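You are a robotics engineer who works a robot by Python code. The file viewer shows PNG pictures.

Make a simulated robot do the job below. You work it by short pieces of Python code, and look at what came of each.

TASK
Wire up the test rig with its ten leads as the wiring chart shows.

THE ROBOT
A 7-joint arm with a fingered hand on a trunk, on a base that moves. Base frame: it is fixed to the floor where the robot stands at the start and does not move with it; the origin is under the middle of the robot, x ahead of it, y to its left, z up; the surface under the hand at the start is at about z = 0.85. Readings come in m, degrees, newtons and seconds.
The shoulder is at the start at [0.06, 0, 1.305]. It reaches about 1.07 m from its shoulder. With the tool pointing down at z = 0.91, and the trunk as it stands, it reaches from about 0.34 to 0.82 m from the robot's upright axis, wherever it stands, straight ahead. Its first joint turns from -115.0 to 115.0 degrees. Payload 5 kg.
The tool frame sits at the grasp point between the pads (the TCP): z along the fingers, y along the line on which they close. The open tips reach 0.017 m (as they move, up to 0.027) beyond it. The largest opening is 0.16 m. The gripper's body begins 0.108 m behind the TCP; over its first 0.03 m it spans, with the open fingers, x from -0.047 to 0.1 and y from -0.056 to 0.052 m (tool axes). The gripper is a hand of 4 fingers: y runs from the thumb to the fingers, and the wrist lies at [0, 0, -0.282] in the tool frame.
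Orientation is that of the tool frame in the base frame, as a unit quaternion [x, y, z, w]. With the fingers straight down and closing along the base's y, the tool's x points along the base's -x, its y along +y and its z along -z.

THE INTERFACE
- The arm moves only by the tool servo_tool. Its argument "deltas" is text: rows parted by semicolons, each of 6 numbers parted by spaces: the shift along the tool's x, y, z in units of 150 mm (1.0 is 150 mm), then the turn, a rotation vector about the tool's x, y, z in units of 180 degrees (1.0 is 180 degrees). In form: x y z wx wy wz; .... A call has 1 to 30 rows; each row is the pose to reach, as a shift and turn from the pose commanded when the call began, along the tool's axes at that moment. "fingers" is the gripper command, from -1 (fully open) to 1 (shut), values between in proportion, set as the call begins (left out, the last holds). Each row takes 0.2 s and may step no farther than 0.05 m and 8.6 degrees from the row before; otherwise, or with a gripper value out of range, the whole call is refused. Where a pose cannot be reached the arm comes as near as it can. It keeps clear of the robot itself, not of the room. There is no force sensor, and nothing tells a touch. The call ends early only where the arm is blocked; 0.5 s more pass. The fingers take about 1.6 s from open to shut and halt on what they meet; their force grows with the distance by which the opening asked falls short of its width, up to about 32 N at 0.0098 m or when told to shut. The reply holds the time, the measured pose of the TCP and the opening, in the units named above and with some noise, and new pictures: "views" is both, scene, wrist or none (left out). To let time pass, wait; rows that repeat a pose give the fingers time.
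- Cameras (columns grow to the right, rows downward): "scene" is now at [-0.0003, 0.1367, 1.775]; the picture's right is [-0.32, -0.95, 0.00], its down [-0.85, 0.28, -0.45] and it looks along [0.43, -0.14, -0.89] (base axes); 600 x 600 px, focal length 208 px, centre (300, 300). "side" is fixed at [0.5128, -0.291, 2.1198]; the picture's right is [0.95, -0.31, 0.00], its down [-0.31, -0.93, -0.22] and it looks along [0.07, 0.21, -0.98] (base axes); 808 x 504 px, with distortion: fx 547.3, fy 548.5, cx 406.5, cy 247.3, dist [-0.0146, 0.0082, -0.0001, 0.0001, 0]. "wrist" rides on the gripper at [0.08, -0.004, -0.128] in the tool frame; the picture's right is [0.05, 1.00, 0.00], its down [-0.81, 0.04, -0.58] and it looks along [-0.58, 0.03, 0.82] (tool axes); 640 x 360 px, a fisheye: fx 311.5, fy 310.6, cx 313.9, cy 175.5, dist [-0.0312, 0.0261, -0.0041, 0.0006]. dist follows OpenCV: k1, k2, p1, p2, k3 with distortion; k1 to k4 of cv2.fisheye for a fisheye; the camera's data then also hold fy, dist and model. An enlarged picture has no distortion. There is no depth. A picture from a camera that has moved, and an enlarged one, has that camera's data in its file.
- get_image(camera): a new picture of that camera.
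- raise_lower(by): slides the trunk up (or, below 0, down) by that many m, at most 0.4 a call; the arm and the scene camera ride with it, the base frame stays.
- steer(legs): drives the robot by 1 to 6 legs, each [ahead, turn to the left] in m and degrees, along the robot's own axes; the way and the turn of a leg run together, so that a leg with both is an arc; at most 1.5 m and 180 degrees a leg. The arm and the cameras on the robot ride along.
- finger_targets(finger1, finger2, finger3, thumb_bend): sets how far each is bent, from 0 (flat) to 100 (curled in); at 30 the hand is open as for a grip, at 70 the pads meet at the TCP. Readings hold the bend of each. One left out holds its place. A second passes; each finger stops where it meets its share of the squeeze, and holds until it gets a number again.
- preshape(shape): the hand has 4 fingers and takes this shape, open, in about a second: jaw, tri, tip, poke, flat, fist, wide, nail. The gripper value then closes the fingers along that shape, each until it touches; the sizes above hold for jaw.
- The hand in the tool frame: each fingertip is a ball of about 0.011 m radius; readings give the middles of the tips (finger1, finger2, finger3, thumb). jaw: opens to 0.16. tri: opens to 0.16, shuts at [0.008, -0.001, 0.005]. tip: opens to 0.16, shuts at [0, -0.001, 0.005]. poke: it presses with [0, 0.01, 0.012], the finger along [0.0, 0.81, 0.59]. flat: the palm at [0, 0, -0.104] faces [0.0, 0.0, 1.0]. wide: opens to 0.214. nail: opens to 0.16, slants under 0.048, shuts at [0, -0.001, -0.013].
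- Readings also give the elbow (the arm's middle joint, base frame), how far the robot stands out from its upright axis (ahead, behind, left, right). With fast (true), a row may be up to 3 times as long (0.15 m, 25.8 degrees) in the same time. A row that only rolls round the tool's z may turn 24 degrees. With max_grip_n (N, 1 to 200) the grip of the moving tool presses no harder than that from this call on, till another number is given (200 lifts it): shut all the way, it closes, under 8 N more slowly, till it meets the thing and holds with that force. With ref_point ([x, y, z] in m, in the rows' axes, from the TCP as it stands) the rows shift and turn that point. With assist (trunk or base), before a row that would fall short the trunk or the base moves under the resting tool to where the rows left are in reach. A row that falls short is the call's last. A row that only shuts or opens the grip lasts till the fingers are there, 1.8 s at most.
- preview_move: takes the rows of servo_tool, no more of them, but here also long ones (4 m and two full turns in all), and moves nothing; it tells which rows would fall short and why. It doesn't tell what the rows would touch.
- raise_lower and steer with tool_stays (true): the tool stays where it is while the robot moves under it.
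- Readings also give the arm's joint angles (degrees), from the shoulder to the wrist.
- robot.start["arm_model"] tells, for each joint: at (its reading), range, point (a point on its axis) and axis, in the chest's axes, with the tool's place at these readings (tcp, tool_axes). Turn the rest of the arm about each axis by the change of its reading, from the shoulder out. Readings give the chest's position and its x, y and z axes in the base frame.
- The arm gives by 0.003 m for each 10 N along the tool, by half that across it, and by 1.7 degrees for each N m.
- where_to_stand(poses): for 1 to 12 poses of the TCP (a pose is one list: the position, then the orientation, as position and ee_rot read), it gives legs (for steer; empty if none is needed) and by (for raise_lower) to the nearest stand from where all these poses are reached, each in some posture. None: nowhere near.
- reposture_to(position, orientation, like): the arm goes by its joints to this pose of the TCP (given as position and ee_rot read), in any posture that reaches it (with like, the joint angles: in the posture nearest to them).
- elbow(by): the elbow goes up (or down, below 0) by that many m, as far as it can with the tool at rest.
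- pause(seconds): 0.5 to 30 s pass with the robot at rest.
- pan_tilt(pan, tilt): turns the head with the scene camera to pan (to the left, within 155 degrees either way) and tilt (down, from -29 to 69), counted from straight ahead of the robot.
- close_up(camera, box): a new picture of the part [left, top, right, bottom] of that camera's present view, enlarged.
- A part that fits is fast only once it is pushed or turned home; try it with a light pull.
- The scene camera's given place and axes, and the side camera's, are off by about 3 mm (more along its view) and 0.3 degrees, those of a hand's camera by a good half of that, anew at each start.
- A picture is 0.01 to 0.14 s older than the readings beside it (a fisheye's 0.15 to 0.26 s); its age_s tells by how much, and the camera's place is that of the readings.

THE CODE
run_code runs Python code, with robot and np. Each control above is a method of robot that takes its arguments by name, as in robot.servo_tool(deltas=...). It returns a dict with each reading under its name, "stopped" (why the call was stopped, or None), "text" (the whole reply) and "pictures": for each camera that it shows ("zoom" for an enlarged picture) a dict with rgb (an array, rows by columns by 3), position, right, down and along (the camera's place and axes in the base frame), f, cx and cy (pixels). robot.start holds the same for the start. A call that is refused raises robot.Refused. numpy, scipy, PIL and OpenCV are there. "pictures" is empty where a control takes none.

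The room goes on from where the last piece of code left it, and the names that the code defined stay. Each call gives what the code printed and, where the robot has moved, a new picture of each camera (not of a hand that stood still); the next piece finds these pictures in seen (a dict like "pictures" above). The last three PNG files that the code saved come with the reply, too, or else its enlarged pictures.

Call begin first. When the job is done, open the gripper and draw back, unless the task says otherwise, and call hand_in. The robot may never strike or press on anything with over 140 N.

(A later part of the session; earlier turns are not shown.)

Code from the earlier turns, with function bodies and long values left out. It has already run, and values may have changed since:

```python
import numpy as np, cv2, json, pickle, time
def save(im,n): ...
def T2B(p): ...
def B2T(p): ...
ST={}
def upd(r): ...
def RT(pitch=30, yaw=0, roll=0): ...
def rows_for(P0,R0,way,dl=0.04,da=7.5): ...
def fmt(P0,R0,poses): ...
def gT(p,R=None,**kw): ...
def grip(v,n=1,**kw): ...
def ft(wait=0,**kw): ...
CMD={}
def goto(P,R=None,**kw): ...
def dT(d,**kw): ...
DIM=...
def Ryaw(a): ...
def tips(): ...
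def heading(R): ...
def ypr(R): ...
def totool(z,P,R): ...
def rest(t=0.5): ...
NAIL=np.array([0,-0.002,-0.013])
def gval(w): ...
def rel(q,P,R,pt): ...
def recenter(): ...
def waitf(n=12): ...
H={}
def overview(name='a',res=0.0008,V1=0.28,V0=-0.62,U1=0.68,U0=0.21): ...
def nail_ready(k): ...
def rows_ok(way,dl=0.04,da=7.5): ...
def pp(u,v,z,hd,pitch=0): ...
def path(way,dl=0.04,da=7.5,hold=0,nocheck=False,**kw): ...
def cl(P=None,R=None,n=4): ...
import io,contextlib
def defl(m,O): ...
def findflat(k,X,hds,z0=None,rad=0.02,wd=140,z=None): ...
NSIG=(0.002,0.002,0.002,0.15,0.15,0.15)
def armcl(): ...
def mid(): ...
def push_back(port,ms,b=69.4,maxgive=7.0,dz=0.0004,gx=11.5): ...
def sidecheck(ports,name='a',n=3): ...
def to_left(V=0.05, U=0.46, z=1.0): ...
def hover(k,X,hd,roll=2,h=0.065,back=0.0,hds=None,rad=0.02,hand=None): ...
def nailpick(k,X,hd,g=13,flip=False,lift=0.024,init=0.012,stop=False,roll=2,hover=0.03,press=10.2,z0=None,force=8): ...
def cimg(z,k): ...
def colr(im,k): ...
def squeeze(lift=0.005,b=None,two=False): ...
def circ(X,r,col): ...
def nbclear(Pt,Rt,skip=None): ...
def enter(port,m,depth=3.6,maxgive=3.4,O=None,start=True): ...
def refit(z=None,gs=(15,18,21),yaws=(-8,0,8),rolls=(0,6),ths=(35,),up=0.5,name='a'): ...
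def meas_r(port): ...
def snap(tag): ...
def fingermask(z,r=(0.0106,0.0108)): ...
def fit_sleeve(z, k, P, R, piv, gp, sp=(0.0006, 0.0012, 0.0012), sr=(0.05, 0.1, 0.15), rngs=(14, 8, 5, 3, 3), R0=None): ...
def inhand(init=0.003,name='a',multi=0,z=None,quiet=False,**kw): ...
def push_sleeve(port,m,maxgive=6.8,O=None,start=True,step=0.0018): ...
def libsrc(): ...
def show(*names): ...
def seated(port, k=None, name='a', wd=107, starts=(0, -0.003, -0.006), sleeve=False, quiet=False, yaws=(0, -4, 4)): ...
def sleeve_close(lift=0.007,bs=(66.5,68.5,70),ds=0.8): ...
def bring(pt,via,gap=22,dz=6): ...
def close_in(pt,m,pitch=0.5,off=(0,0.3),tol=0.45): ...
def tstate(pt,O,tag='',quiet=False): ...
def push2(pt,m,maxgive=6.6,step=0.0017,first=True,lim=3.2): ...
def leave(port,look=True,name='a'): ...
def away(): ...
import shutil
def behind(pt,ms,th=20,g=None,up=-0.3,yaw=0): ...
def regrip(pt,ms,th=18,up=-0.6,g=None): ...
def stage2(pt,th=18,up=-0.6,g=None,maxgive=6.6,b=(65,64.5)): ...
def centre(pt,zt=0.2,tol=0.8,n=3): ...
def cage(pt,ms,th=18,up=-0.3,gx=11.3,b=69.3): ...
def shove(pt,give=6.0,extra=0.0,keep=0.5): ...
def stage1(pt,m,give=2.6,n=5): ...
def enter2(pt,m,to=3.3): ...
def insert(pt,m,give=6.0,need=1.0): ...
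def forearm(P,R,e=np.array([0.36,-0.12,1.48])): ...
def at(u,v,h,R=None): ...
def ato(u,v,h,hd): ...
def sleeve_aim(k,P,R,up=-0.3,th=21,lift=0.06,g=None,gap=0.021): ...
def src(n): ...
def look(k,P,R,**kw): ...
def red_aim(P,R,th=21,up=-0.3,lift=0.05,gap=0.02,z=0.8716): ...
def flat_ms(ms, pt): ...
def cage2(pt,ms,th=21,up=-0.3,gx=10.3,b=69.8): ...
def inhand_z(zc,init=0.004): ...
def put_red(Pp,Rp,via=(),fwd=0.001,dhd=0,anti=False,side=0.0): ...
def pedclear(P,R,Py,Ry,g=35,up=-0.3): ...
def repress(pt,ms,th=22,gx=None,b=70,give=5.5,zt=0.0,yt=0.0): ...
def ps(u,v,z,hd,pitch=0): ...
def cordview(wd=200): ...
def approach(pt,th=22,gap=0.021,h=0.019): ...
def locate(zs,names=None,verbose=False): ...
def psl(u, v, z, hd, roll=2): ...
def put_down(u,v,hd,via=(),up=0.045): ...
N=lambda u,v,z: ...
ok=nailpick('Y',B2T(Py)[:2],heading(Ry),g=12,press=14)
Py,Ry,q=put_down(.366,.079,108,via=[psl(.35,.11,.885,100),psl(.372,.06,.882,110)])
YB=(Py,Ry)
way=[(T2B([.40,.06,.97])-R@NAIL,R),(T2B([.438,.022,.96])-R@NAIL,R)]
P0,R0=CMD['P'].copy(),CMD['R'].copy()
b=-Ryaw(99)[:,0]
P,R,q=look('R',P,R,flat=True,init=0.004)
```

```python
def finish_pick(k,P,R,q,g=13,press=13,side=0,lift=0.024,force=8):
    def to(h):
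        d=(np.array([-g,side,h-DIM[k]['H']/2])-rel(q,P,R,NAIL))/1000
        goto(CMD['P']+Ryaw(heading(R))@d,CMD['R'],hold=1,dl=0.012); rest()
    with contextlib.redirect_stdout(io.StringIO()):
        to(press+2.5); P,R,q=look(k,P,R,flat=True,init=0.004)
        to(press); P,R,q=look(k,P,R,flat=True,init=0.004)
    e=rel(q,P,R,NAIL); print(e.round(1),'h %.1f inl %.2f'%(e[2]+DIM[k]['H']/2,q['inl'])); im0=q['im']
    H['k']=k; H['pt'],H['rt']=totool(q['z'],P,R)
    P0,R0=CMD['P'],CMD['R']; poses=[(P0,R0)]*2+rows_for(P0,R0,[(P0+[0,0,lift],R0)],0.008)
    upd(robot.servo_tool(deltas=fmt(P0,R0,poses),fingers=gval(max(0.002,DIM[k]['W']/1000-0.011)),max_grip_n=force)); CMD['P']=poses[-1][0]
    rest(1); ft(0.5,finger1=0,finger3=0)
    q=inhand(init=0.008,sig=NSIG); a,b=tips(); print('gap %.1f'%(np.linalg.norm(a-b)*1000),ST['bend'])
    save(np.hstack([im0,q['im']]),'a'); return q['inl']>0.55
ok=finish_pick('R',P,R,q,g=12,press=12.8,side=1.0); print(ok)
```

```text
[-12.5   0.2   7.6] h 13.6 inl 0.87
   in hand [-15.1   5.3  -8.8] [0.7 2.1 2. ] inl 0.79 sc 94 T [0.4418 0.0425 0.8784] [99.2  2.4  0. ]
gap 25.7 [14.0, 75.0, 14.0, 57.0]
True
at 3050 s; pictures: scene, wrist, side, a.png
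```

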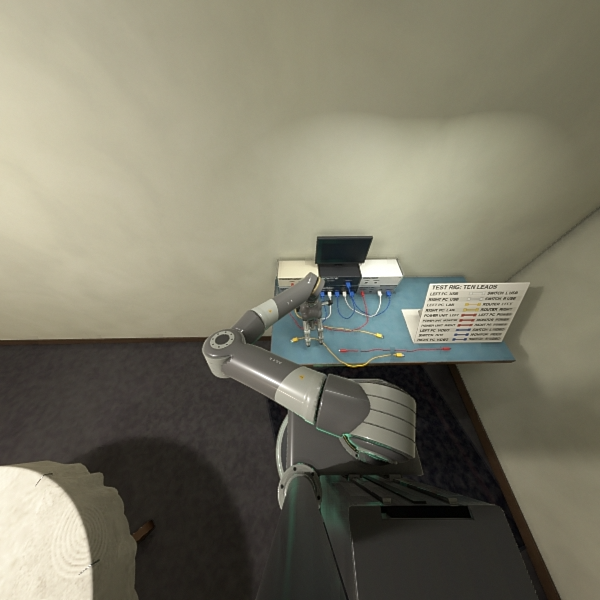

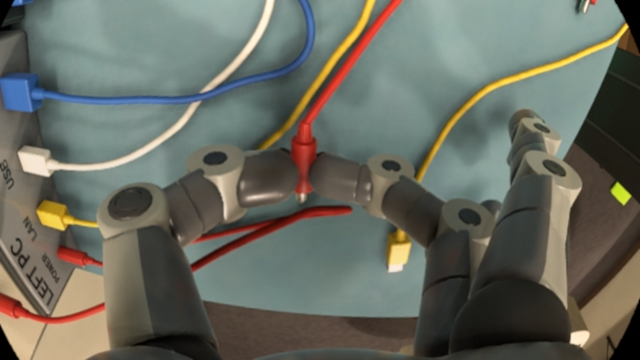

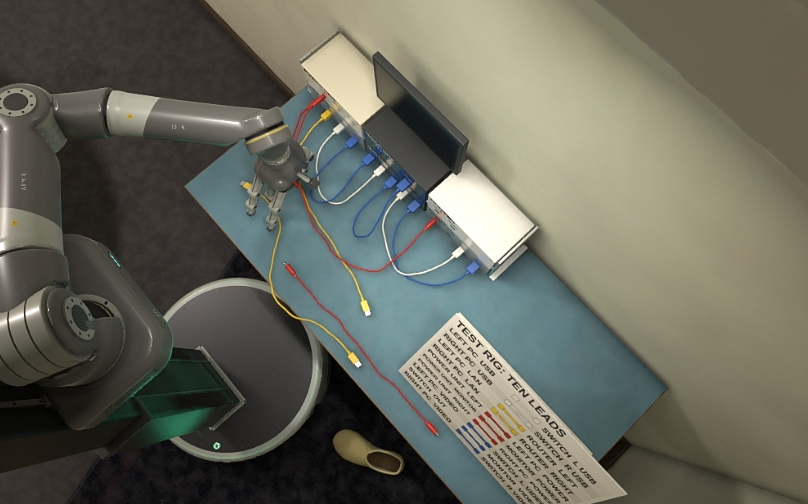

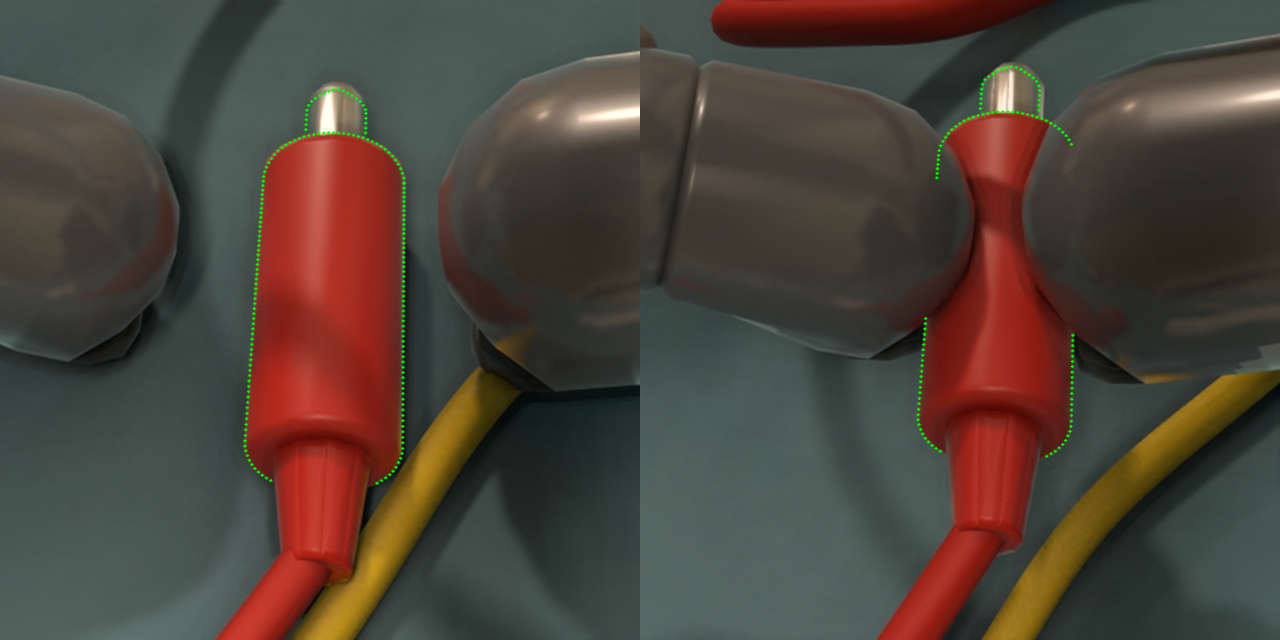

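```python
path([psl(.39,-.002,.888,100),psl(.372,.045,.888,108)],dl=0.012,da=4); rest(); recenter(); inhand(init=0.005,sig=NSIG,name='c')
overview('b')
P,R=put_red(*YB,fwd=-0.0015,dhd=3)
```

```text
in hand [-14.9   5.3  -9.1] [0.4 2.6 2.2] inl 0.71 sc 89 T [0.361  0.0763 0.8875] [108.4   2.6   0. ]
  in hand [-15.2  -6.1  -4.1] shift [ 1.   0.  -1.5] T [0.3552 0.1092 0.879 ] inl 0.72
  in hand [-15.2  -6.2  -4. ] shift [ 0.8  0.  -1.2] T [0.3555 0.1082 0.8712] inl 0.75
found R [0.3541 0.1093 0.8667] [110.5  -0.2   0. ] inl 0.92
moved [-2.5  0.2 -0.2] 1.0
at 3060 s; pictures: scene, wrist, side, c.png, b.png, a.png
```

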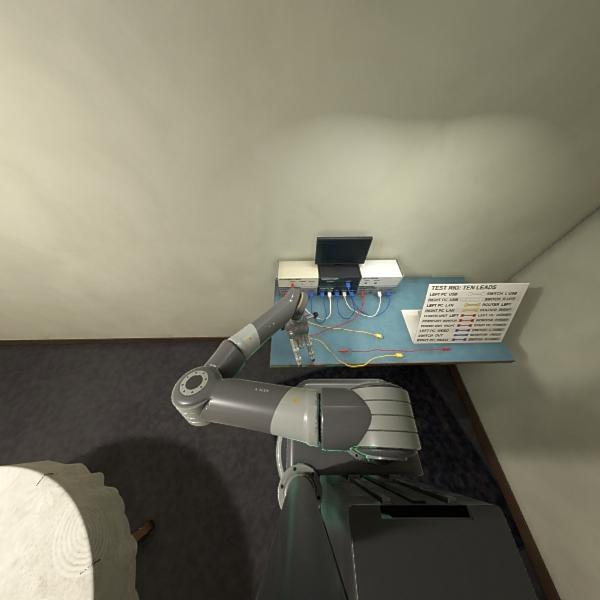

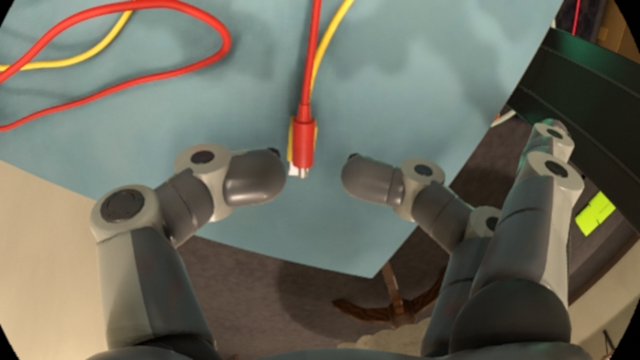

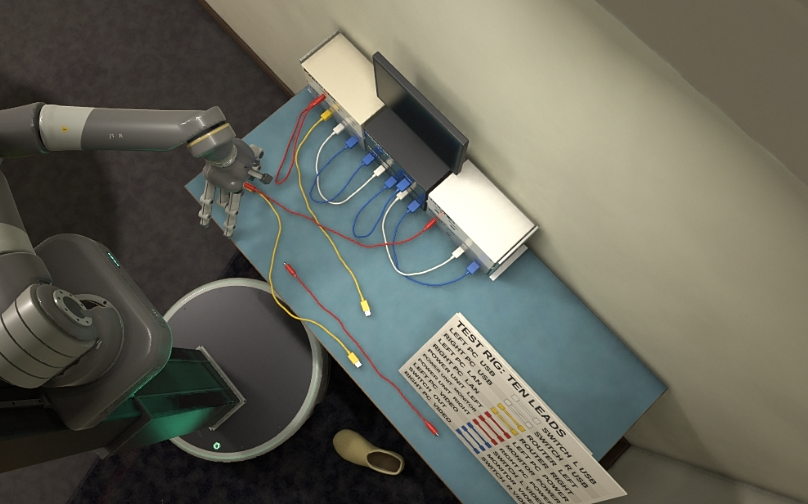

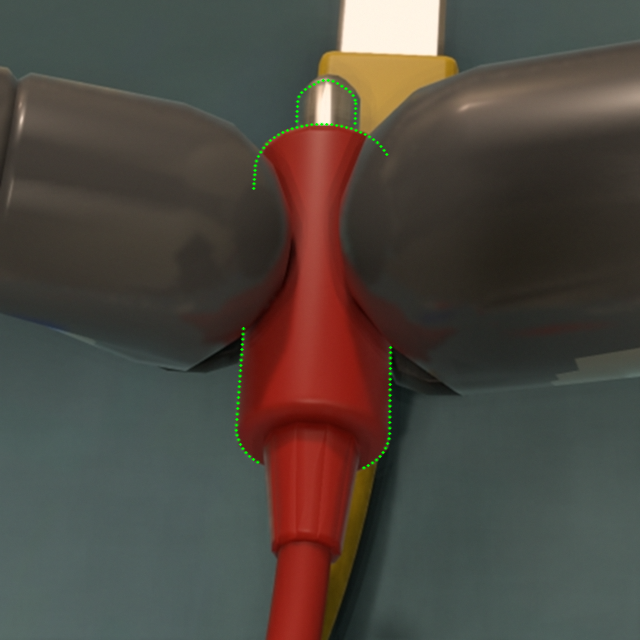

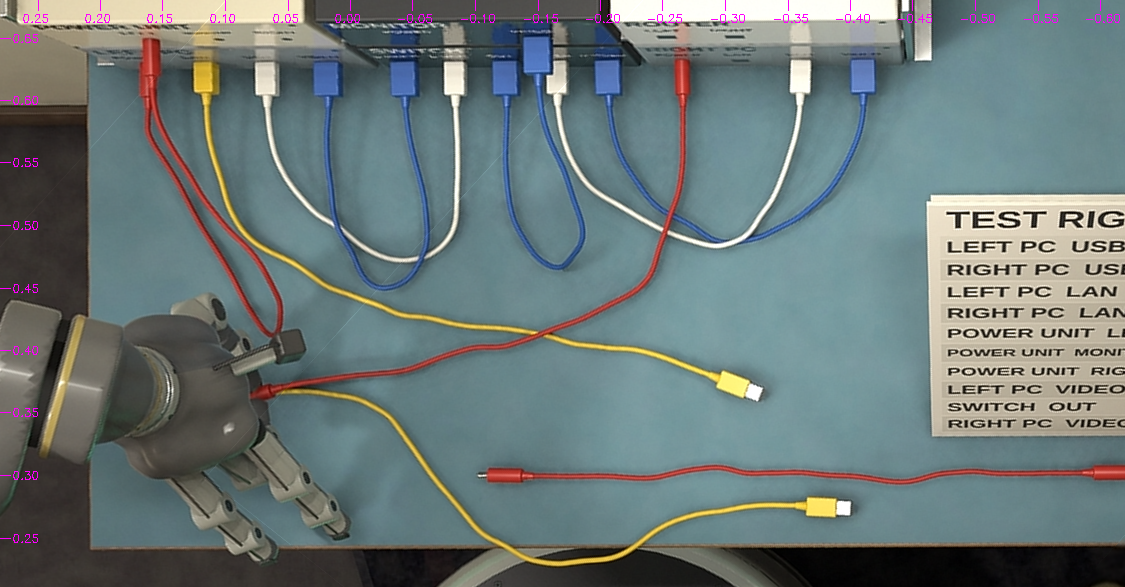

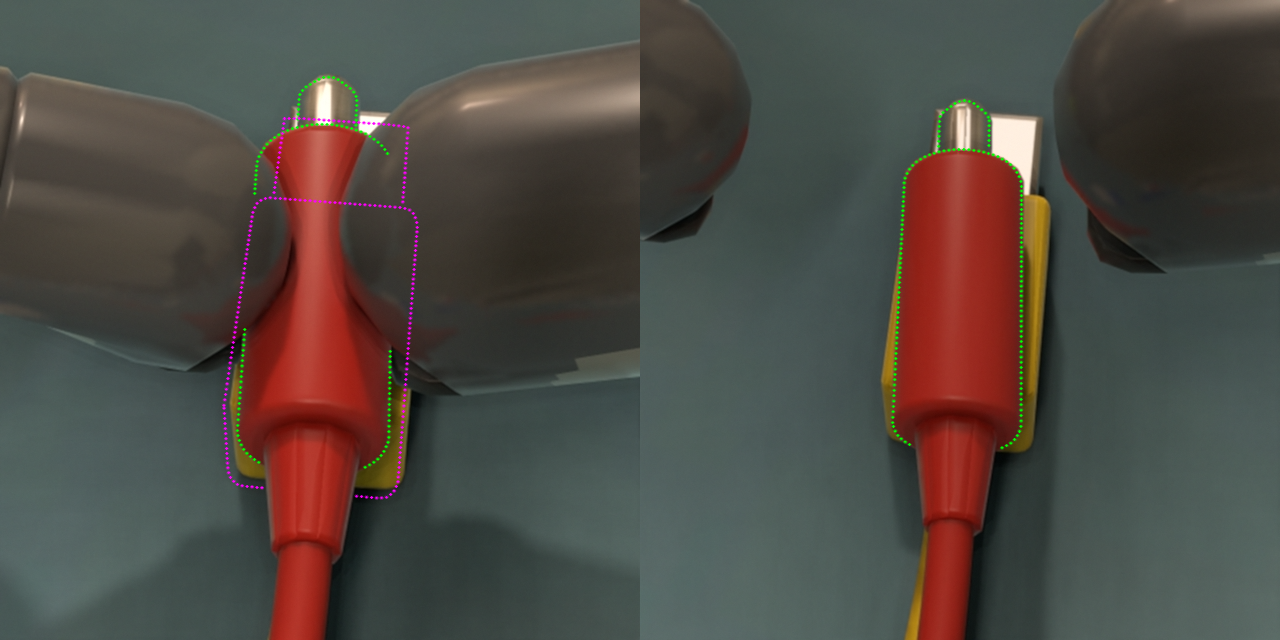

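```python
red_aim(P,R,lift=0.04,th=21,up=0.0); print(armcl(),ST['joint angles']); shutil.copy('a.png','b.png')
```

```text
hand [0.0, 65.0, 100.0, 65.0] (array([0.0002, 0.0207, 0.0061]), array([ 0.001 , -0.0231,  0.0037]))
plug R T [0.3548 0.1093 0.8687] ypr [110.3  -0.6   0. ] inl 0.98 n 195
    pinned by [ 1.3 -3.2  3.1]
plug R T [0.3546 0.1105 0.8698] ypr [110.2  -1.2   0. ] inl 0.95 n 178
    pinned by [ 1.1 -2.7  2.1]
plug R T [0.3535 0.1099 0.8701] ypr [110.2  -1.3   0. ] inl 0.93 n 165
    pinned by [ 1.1 -2.8  1.8]
(array([-35.1326,   0.5307,   0.0311]), array([-0.1, 21.3, -0. ])) [(5.8, 'f2', 'table'), (6.7, 'th', 'table'), (14.6, 'f1', 'table')]
('elbow', [0.19, 0.26, 1.29], 'chart', 389, 'mon', 224) [-64.7, 88.0, -63.2, 120.8, -39.1, -107.1, -45.8]
at 3074 s; pictures: scene, wrist, side, a.png, b.png
```

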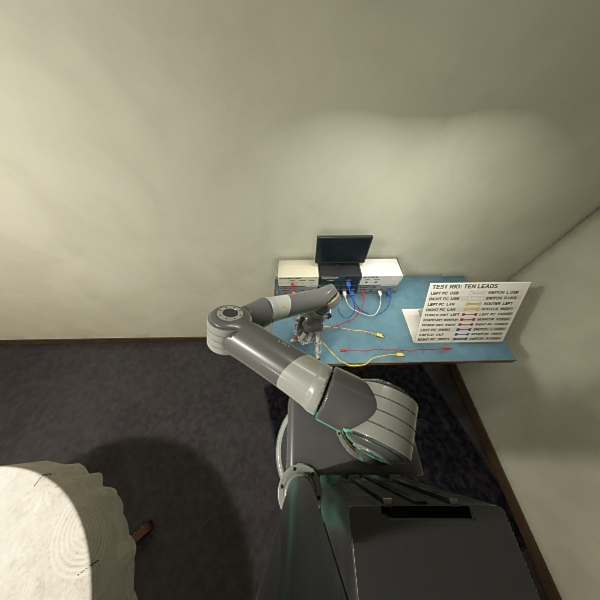

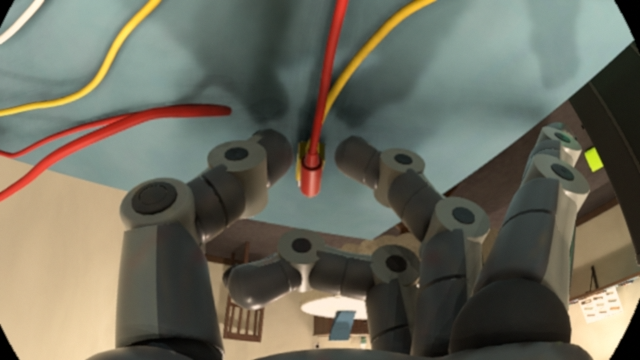

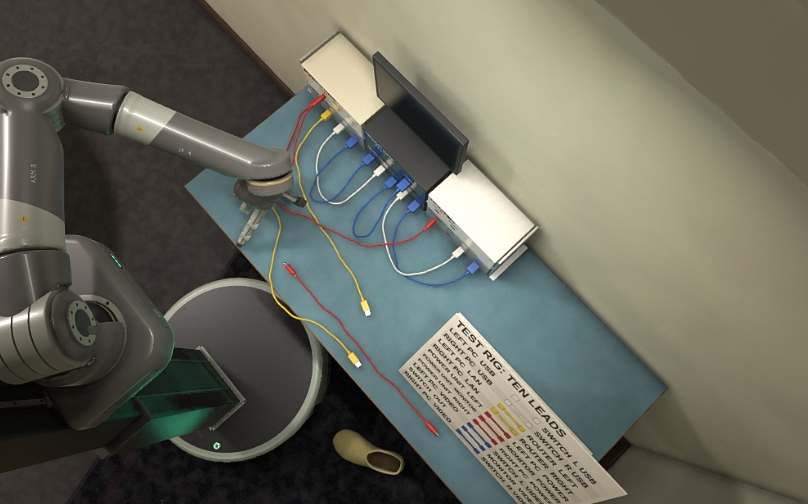

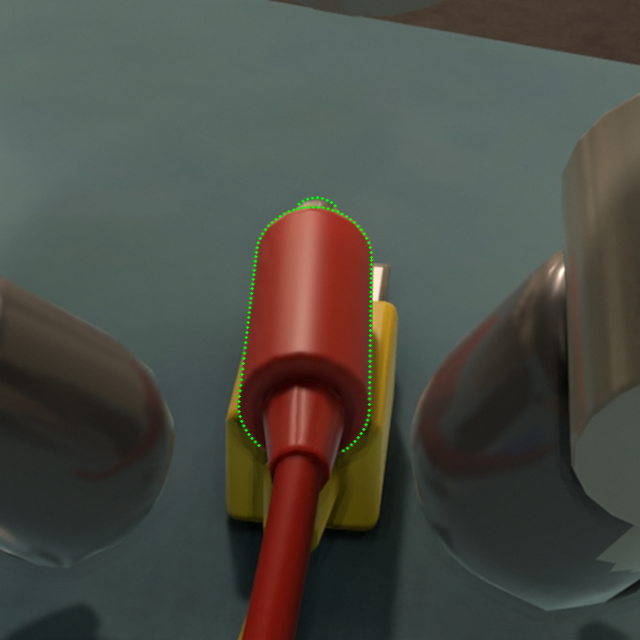

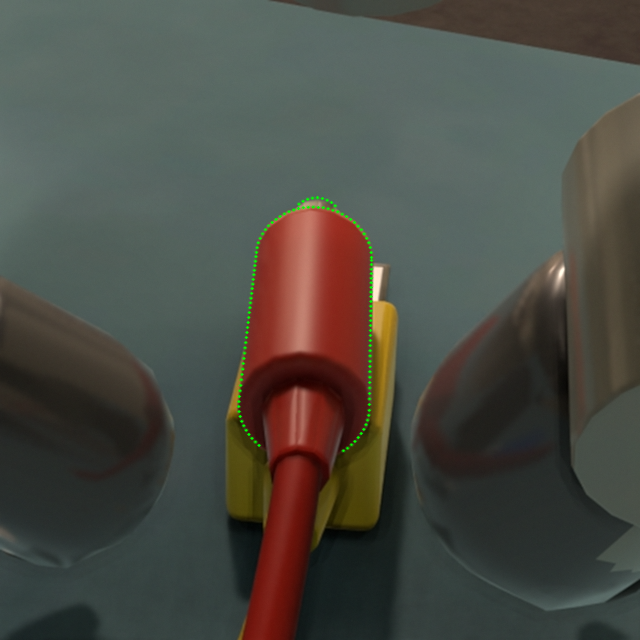

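```python
d=Ryaw(110)[:,0]*0.0008-[0,0,0.0004]; goto(CMD['P']+d,CMD['R'],hold=1); rest(); H['pt']=H['pt']-CMD['R'].T@d
q=sleeve_close(ds=.7)
```

```text
d 24.2 24.2 [ 0.  12.1  7.2] [  0.  -11.9   4. ]
   in hand [-35.6  -1.6   0.3] [ 0.9 19.3  0.1] inl 0.97 sc 186 n 155 T [0.3538 0.1085 0.878 ] [109.2  -3.4   0. ]
at 3081 s; pictures: scene, wrist, side, a.png
```

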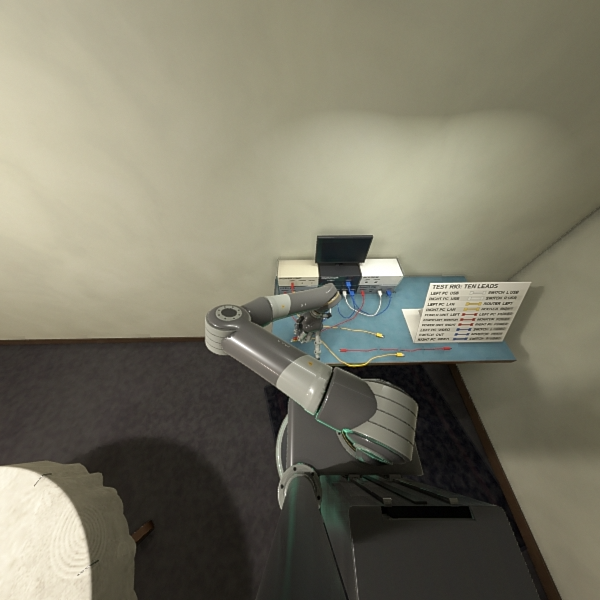

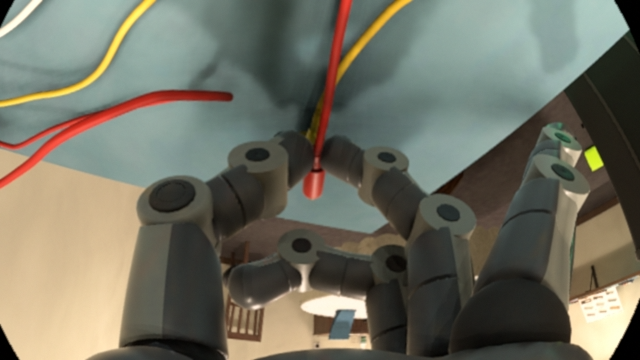

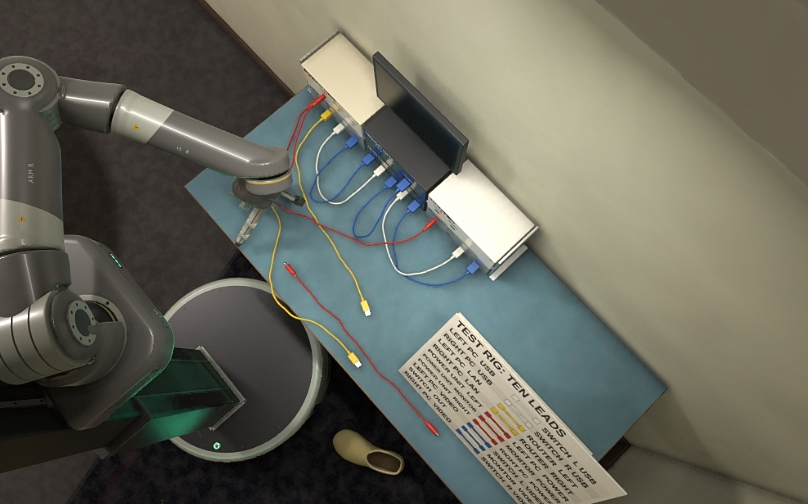

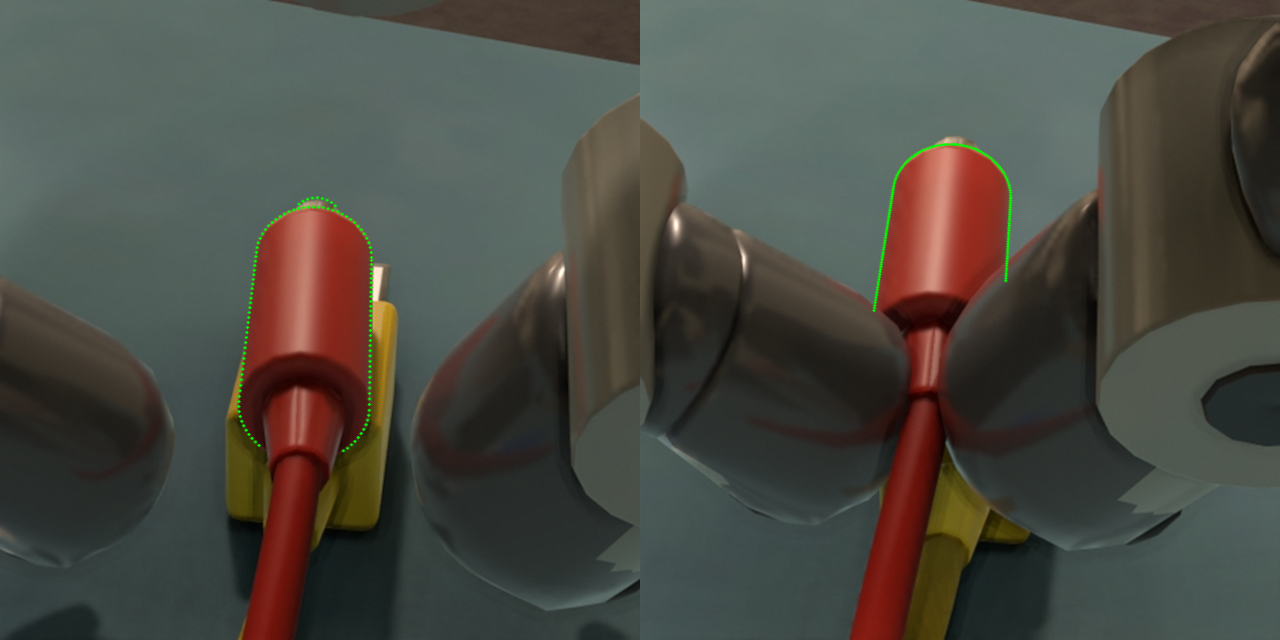

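```python
pt='PU_RIGHT'
m=bring(pt,[pp(.356,.095,.925,108),pp(.40,.04,.985,78),pp(.47,.01,1.0,38),pp(.555,.010,.978,5)])
```

```text
('elbow', [0.19, 0.25, 1.37], 'chart', 432, 'mon', 167)
PU_RIGHT tip [-22.2   0.9   6.7] sh [-31.2   0.8   6.6] ypr [ 0.6 -0.3  0.1] | hand [-35.7  -1.5   0.1] [ 0.7 19.3  0.2] inl 0.97 n 26 e 1.4
at 3087 s; pictures: scene, wrist, side, a.png
```

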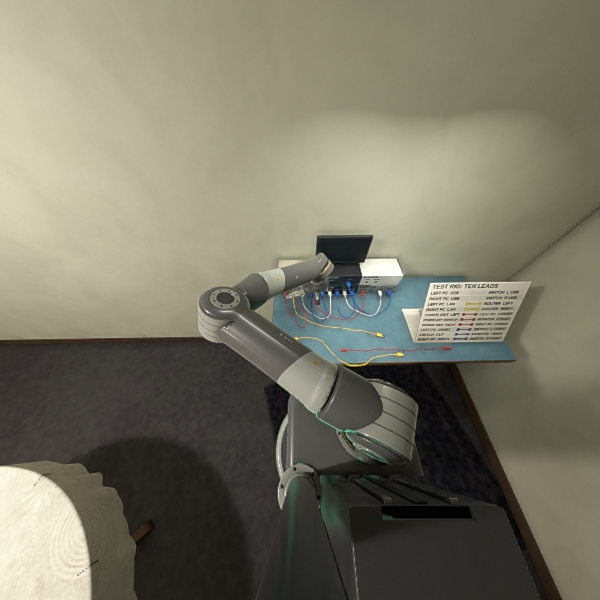

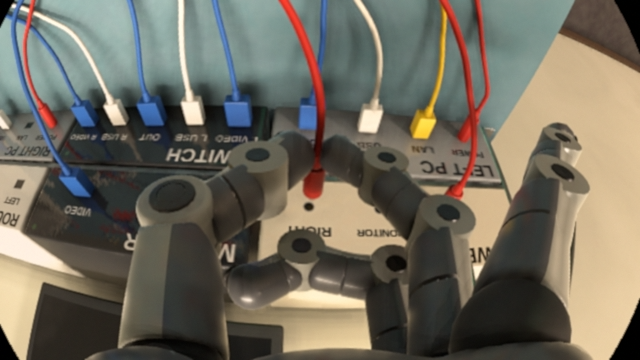

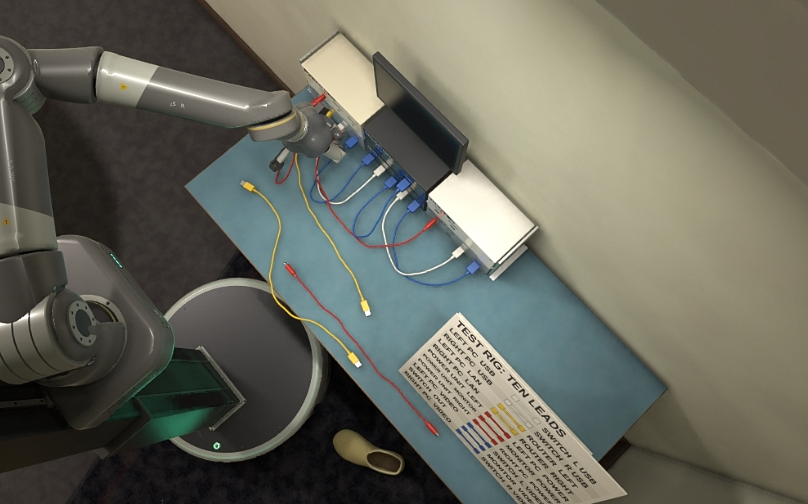

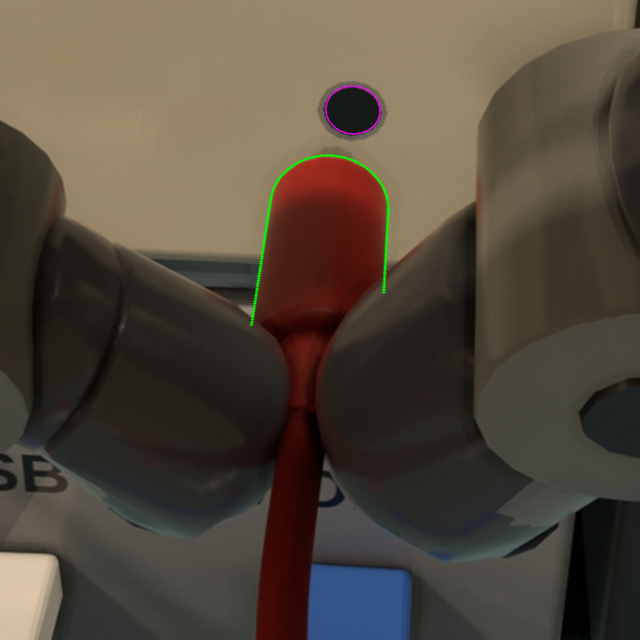

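```python
m=close_in(pt,m,pitch=-0.5,off=(0,0.2)); shutil.copy('a.png','b.png'); print(cl(n=2))
ok=insert(pt,m); print(ok)
```

```text
PU_RIGHT tip [-8.1 -0.5  0.5] sh [-17.1  -0.5   0.4] ypr [ 0.  -0.1  0. ] | hand [-35.7  -1.5   0.3] [ 0.7 19.   0.3] inl 0.97 n 36 e 1.5
lineup 2 [[-5.3, -0.9, -0.1], [-2.9, 0.2, 0.0]] [0.1 0.2 0. ]
[(np.float64(40.6), 'f1', 'PU_LEFT'), (np.float64(59.5), 'f2', 'PU_LEFT'), (np.float64(62.2), 'f2', 'LPC_VIDEO')]
[(22.6, 'f3', 'rig'), (36.2, 'th', 'rig')]
start pinch [-47.6  -1.2   0.1] mid [-47.4  -0.1  -0.5] give [0.2 0.1 0. ] tips [12.1  7.2] [-11.9   4. ]
entered pinch [-42.1  -0.8  -0.4] mid [-41.9   0.3  -0.9] give [-0.8  0.5 -0.4] tips [12.1  7.2] [-11.9   4. ]
depth 2.5
before pinch [-42.1  -0.8  -0.4] mid [-41.9   0.3  -0.9] give [-0.8  0.5 -0.4] tips [12.1  7.2] [-11.9   4. ]
after 12.2 pinch [-34.9  -0.9  -0.1] mid [-34.9   0.7  -0.8] give [ 0.8  0.4 -0.2] tips [13.2  8.4] [-12.    2.9]
True
at 3094 s; pictures: scene, wrist, side, b.png, a.png
```

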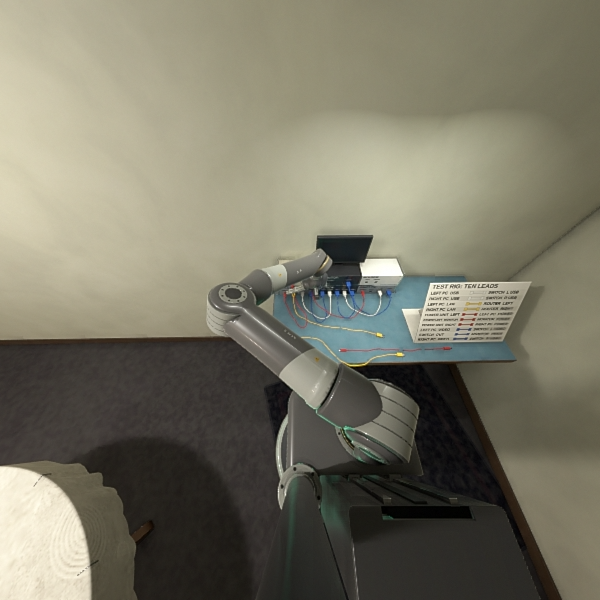

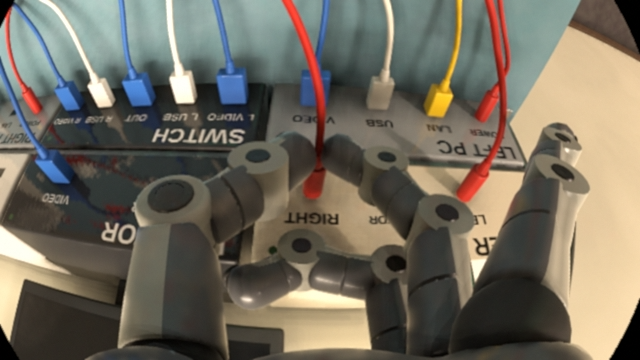

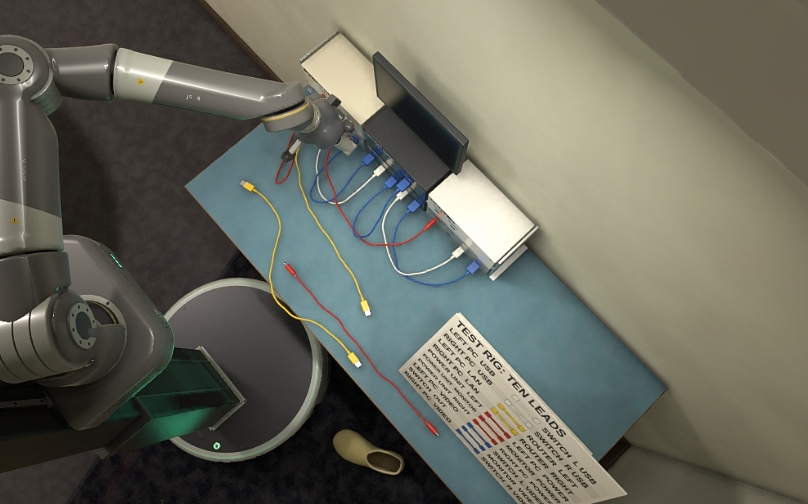

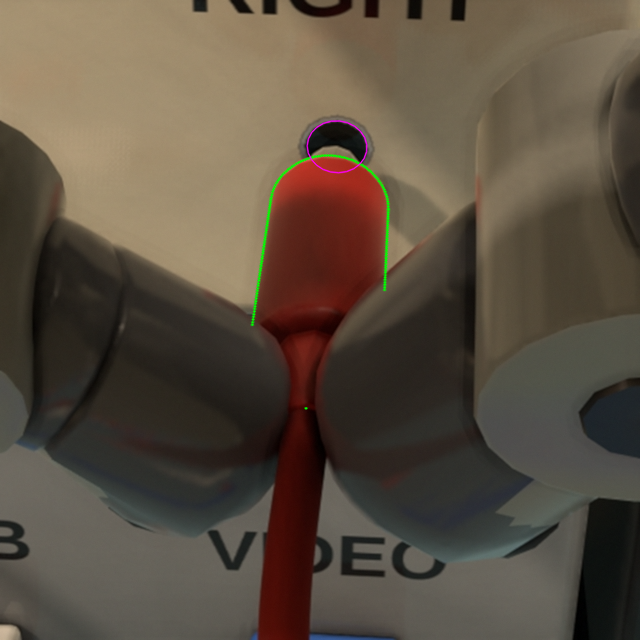

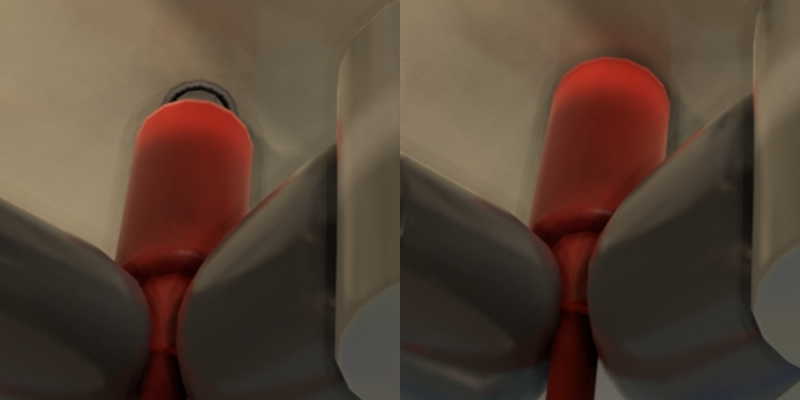

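```python
ms=leave(pt,name='b'); away(); dT([-0.05,0,0.02]); gT([.46,.22,1.08],RT(25,10)); rest(); sidecheck(['PU_LEFT','PU_RIGHT','RPC_POWER'],'c')
nail_ready('Y'); to_left(0.10,0.45,1.03)
Py,Ry,q=hover('Y',(.358,.10),100,hds=[100,85,115])
```

```text
PU_RIGHT shoulder [ 1.4  0.3 -0.8] [-1.3  1.3  0. ] hand [-40.   -2.   17.    1.8  21.2   0.2] inl 0.91
found Y [0.3558 0.1102 0.8576] [105.6   3.8  -0.1] inl 0.89
at 3117 s; pictures: scene, wrist, side, b.png, c.png, a.png
```

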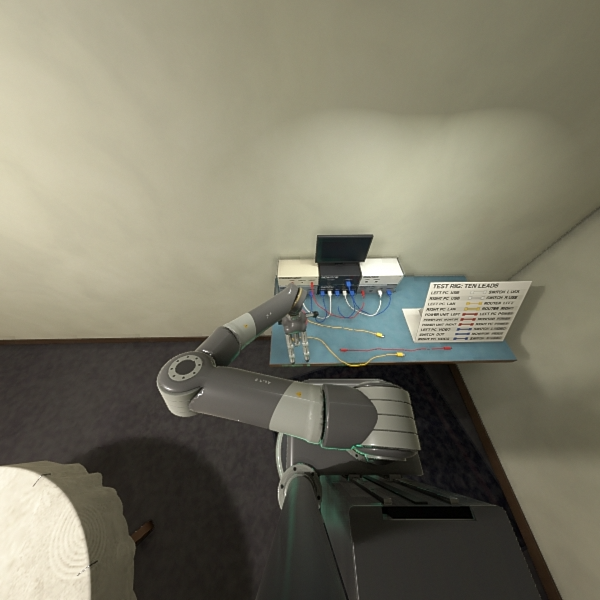

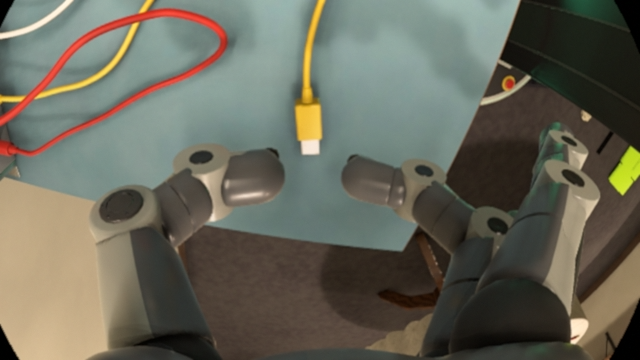

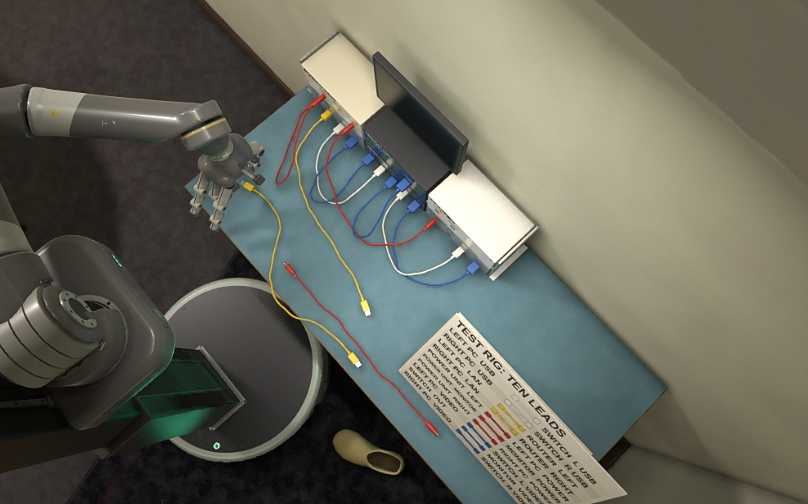

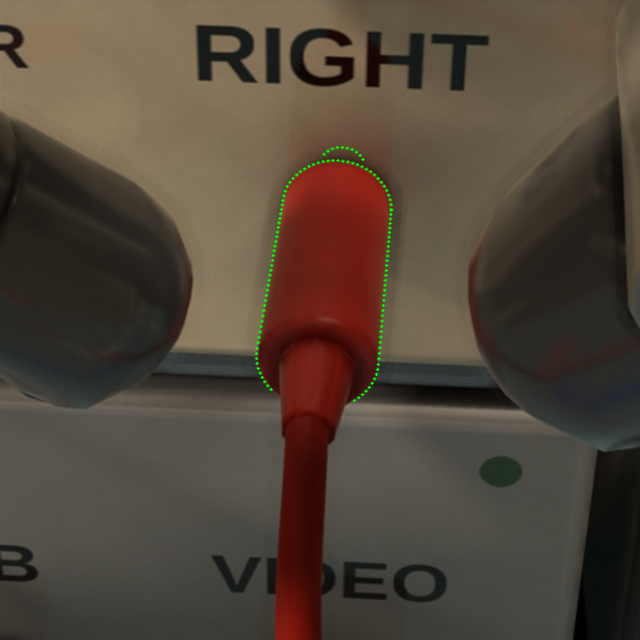

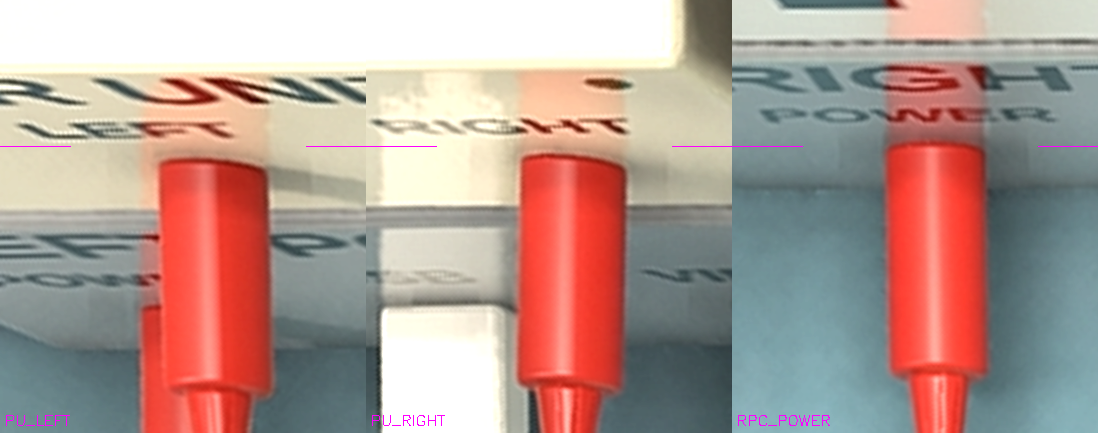

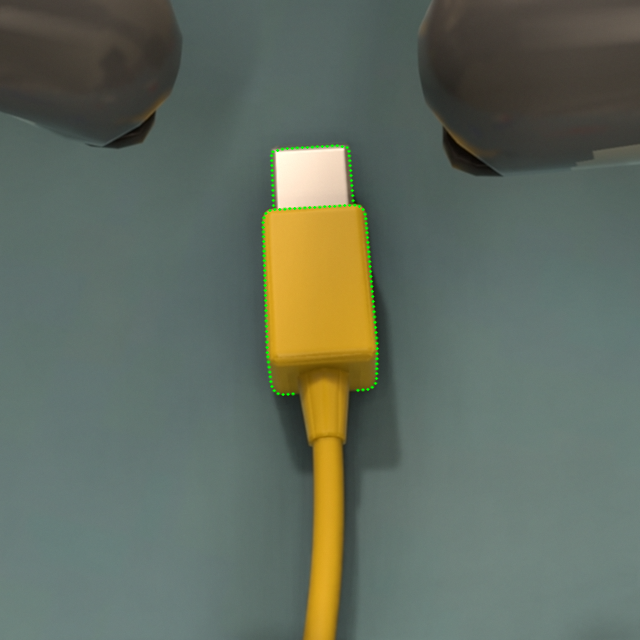

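```python
ok=nailpick('Y',B2T(Py)[:2],heading(Ry),g=12,press=14); assert ok
Py,Ry,q=put_down(.312,.146,88,via=[psl(.325,.11,.882,95),psl(.312,.14,.878,88)]); YB=(Py,Ry)
grip(gval(0.022)); waitf(); dT([0,0,0.03])
Pr,Rr,q=hover('R',(.30,-.125),90,h=0.075); print(armcl(),ST['joint angles']); overview('b')
```

```text
found Y [0.3563 0.1094 0.8584] [105.6   2.9  -0.1] inl 0.93
[-12.2   0.4   7.4] h 13.9 inl 0.97
   in hand [-11.6   1.7 -11.4] [0.1 2.8 2.3] inl 0.76 sc 142 T [0.3568 0.1099 0.883 ] [105.5   2.9  -0.3]
gap 32.4 [12.0, 73.0, 14.0, 58.0]
found Y [0.3143 0.179  0.8579] [87.7  3.4 -0.1] inl 0.92
found R [ 0.3026 -0.1062  0.8543] [88.8  1.3 -0. ] inl 0.90
('elbow', [0.2, 0.25, 1.28], 'chart', 340, 'mon', 320) [-62.1, 87.7, -71.8, 140.3, -52.0, -92.0, -52.1]
at 3140 s; pictures: scene, wrist, side, a.png, b.png
```

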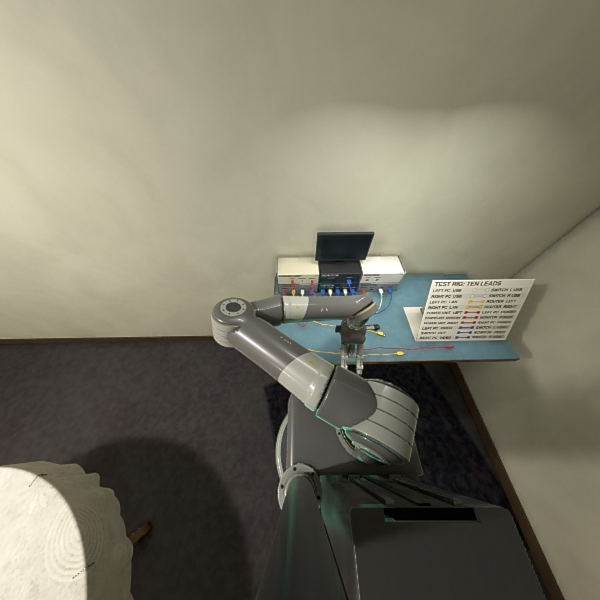

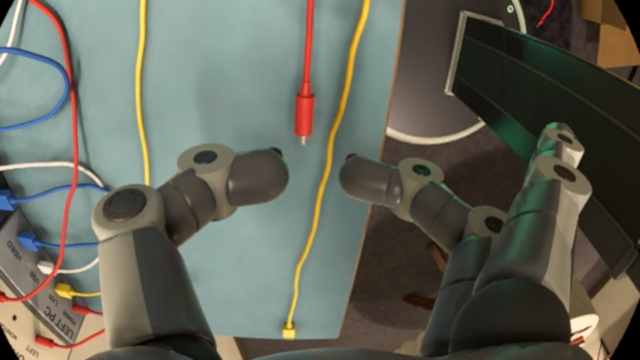

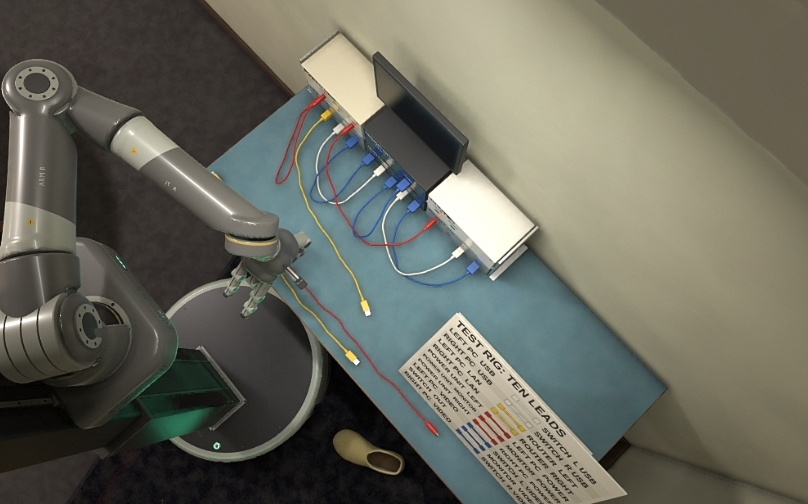

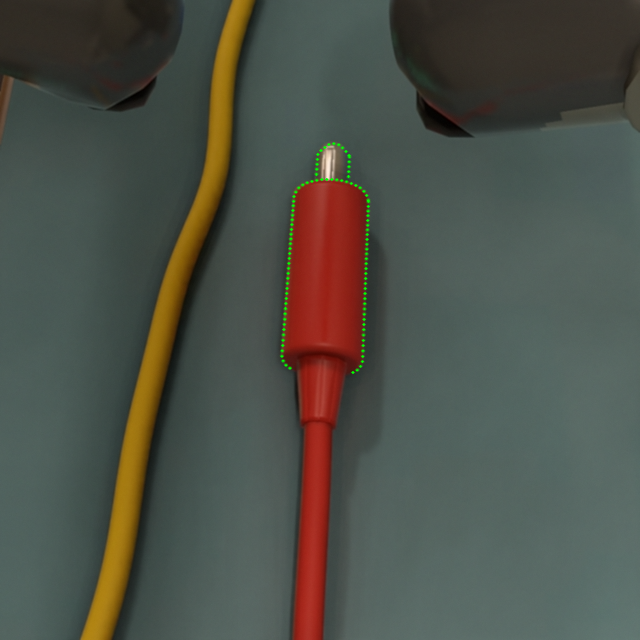

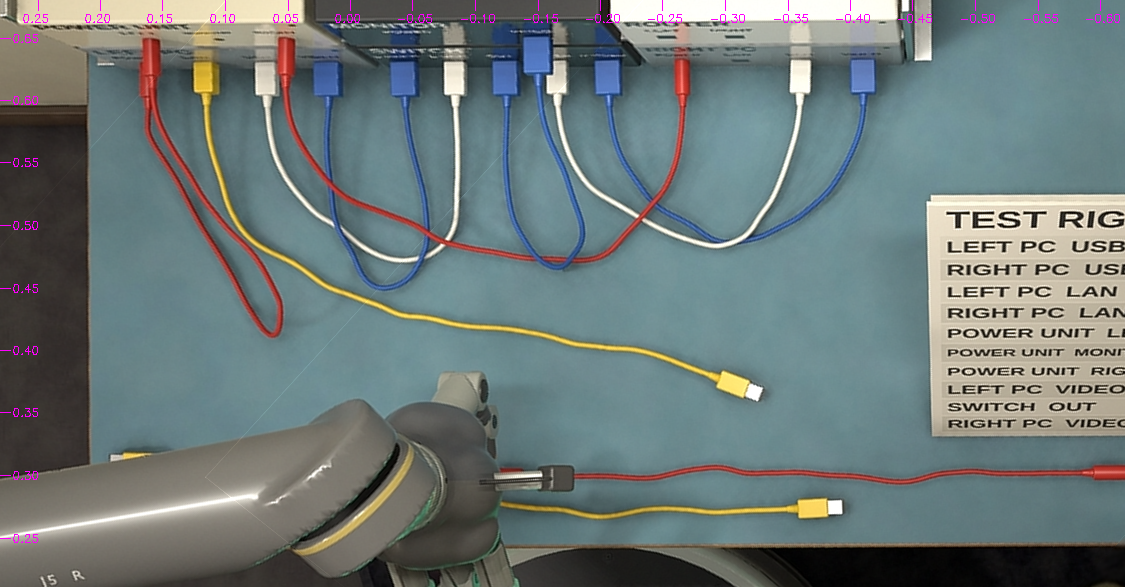

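```python
grip(gval(0.0205)); waitf()
ok=nailpick('R',B2T(Pr)[:2],heading(Rr),g=14,press=13.0); print(ok); shutil.copy('a.png','b.png')
if ok:
    way=[psl(.306,-.10,.892,89),psl(.314,.0,.892,88),psl(.313,.085,.892,88)]; print(rows_ok(way,dl=0.012))
    path(way,dl=0.012,da=4); rest(); recenter(); inhand(init=0.005,sig=NSIG,name='c')
    Py,Ry,q=findflat('Y',(.314,.167),[88],rad=0.01)
```

```text
found R [ 0.3017 -0.1077  0.8563] [88.9  2.1  0. ] inl 0.88
[-13.6  -0.    7.5] h 13.5 inl 0.81
   in hand [-13.6  -0.4  -8.9] [-0.3  1.8  2.1] inl 0.68 sc 97 T [ 0.3016 -0.1088  0.879 ] [89.4  1.9  0. ]
gap 27.1 [15.0, 73.0, 15.0, 85.0]
True
True
   in hand [-14.2  -0.3  -8.5] [-0.   0.7  2.1] inl 0.67 sc 96 T [0.3153 0.1183 0.8935] [88.1  0.4  0. ]
found Y [0.3147 0.179  0.8589] [87.   1.5 -0.6] inl 0.78
at 3156 s; pictures: scene, wrist, side, b.png, c.png, a.png
```

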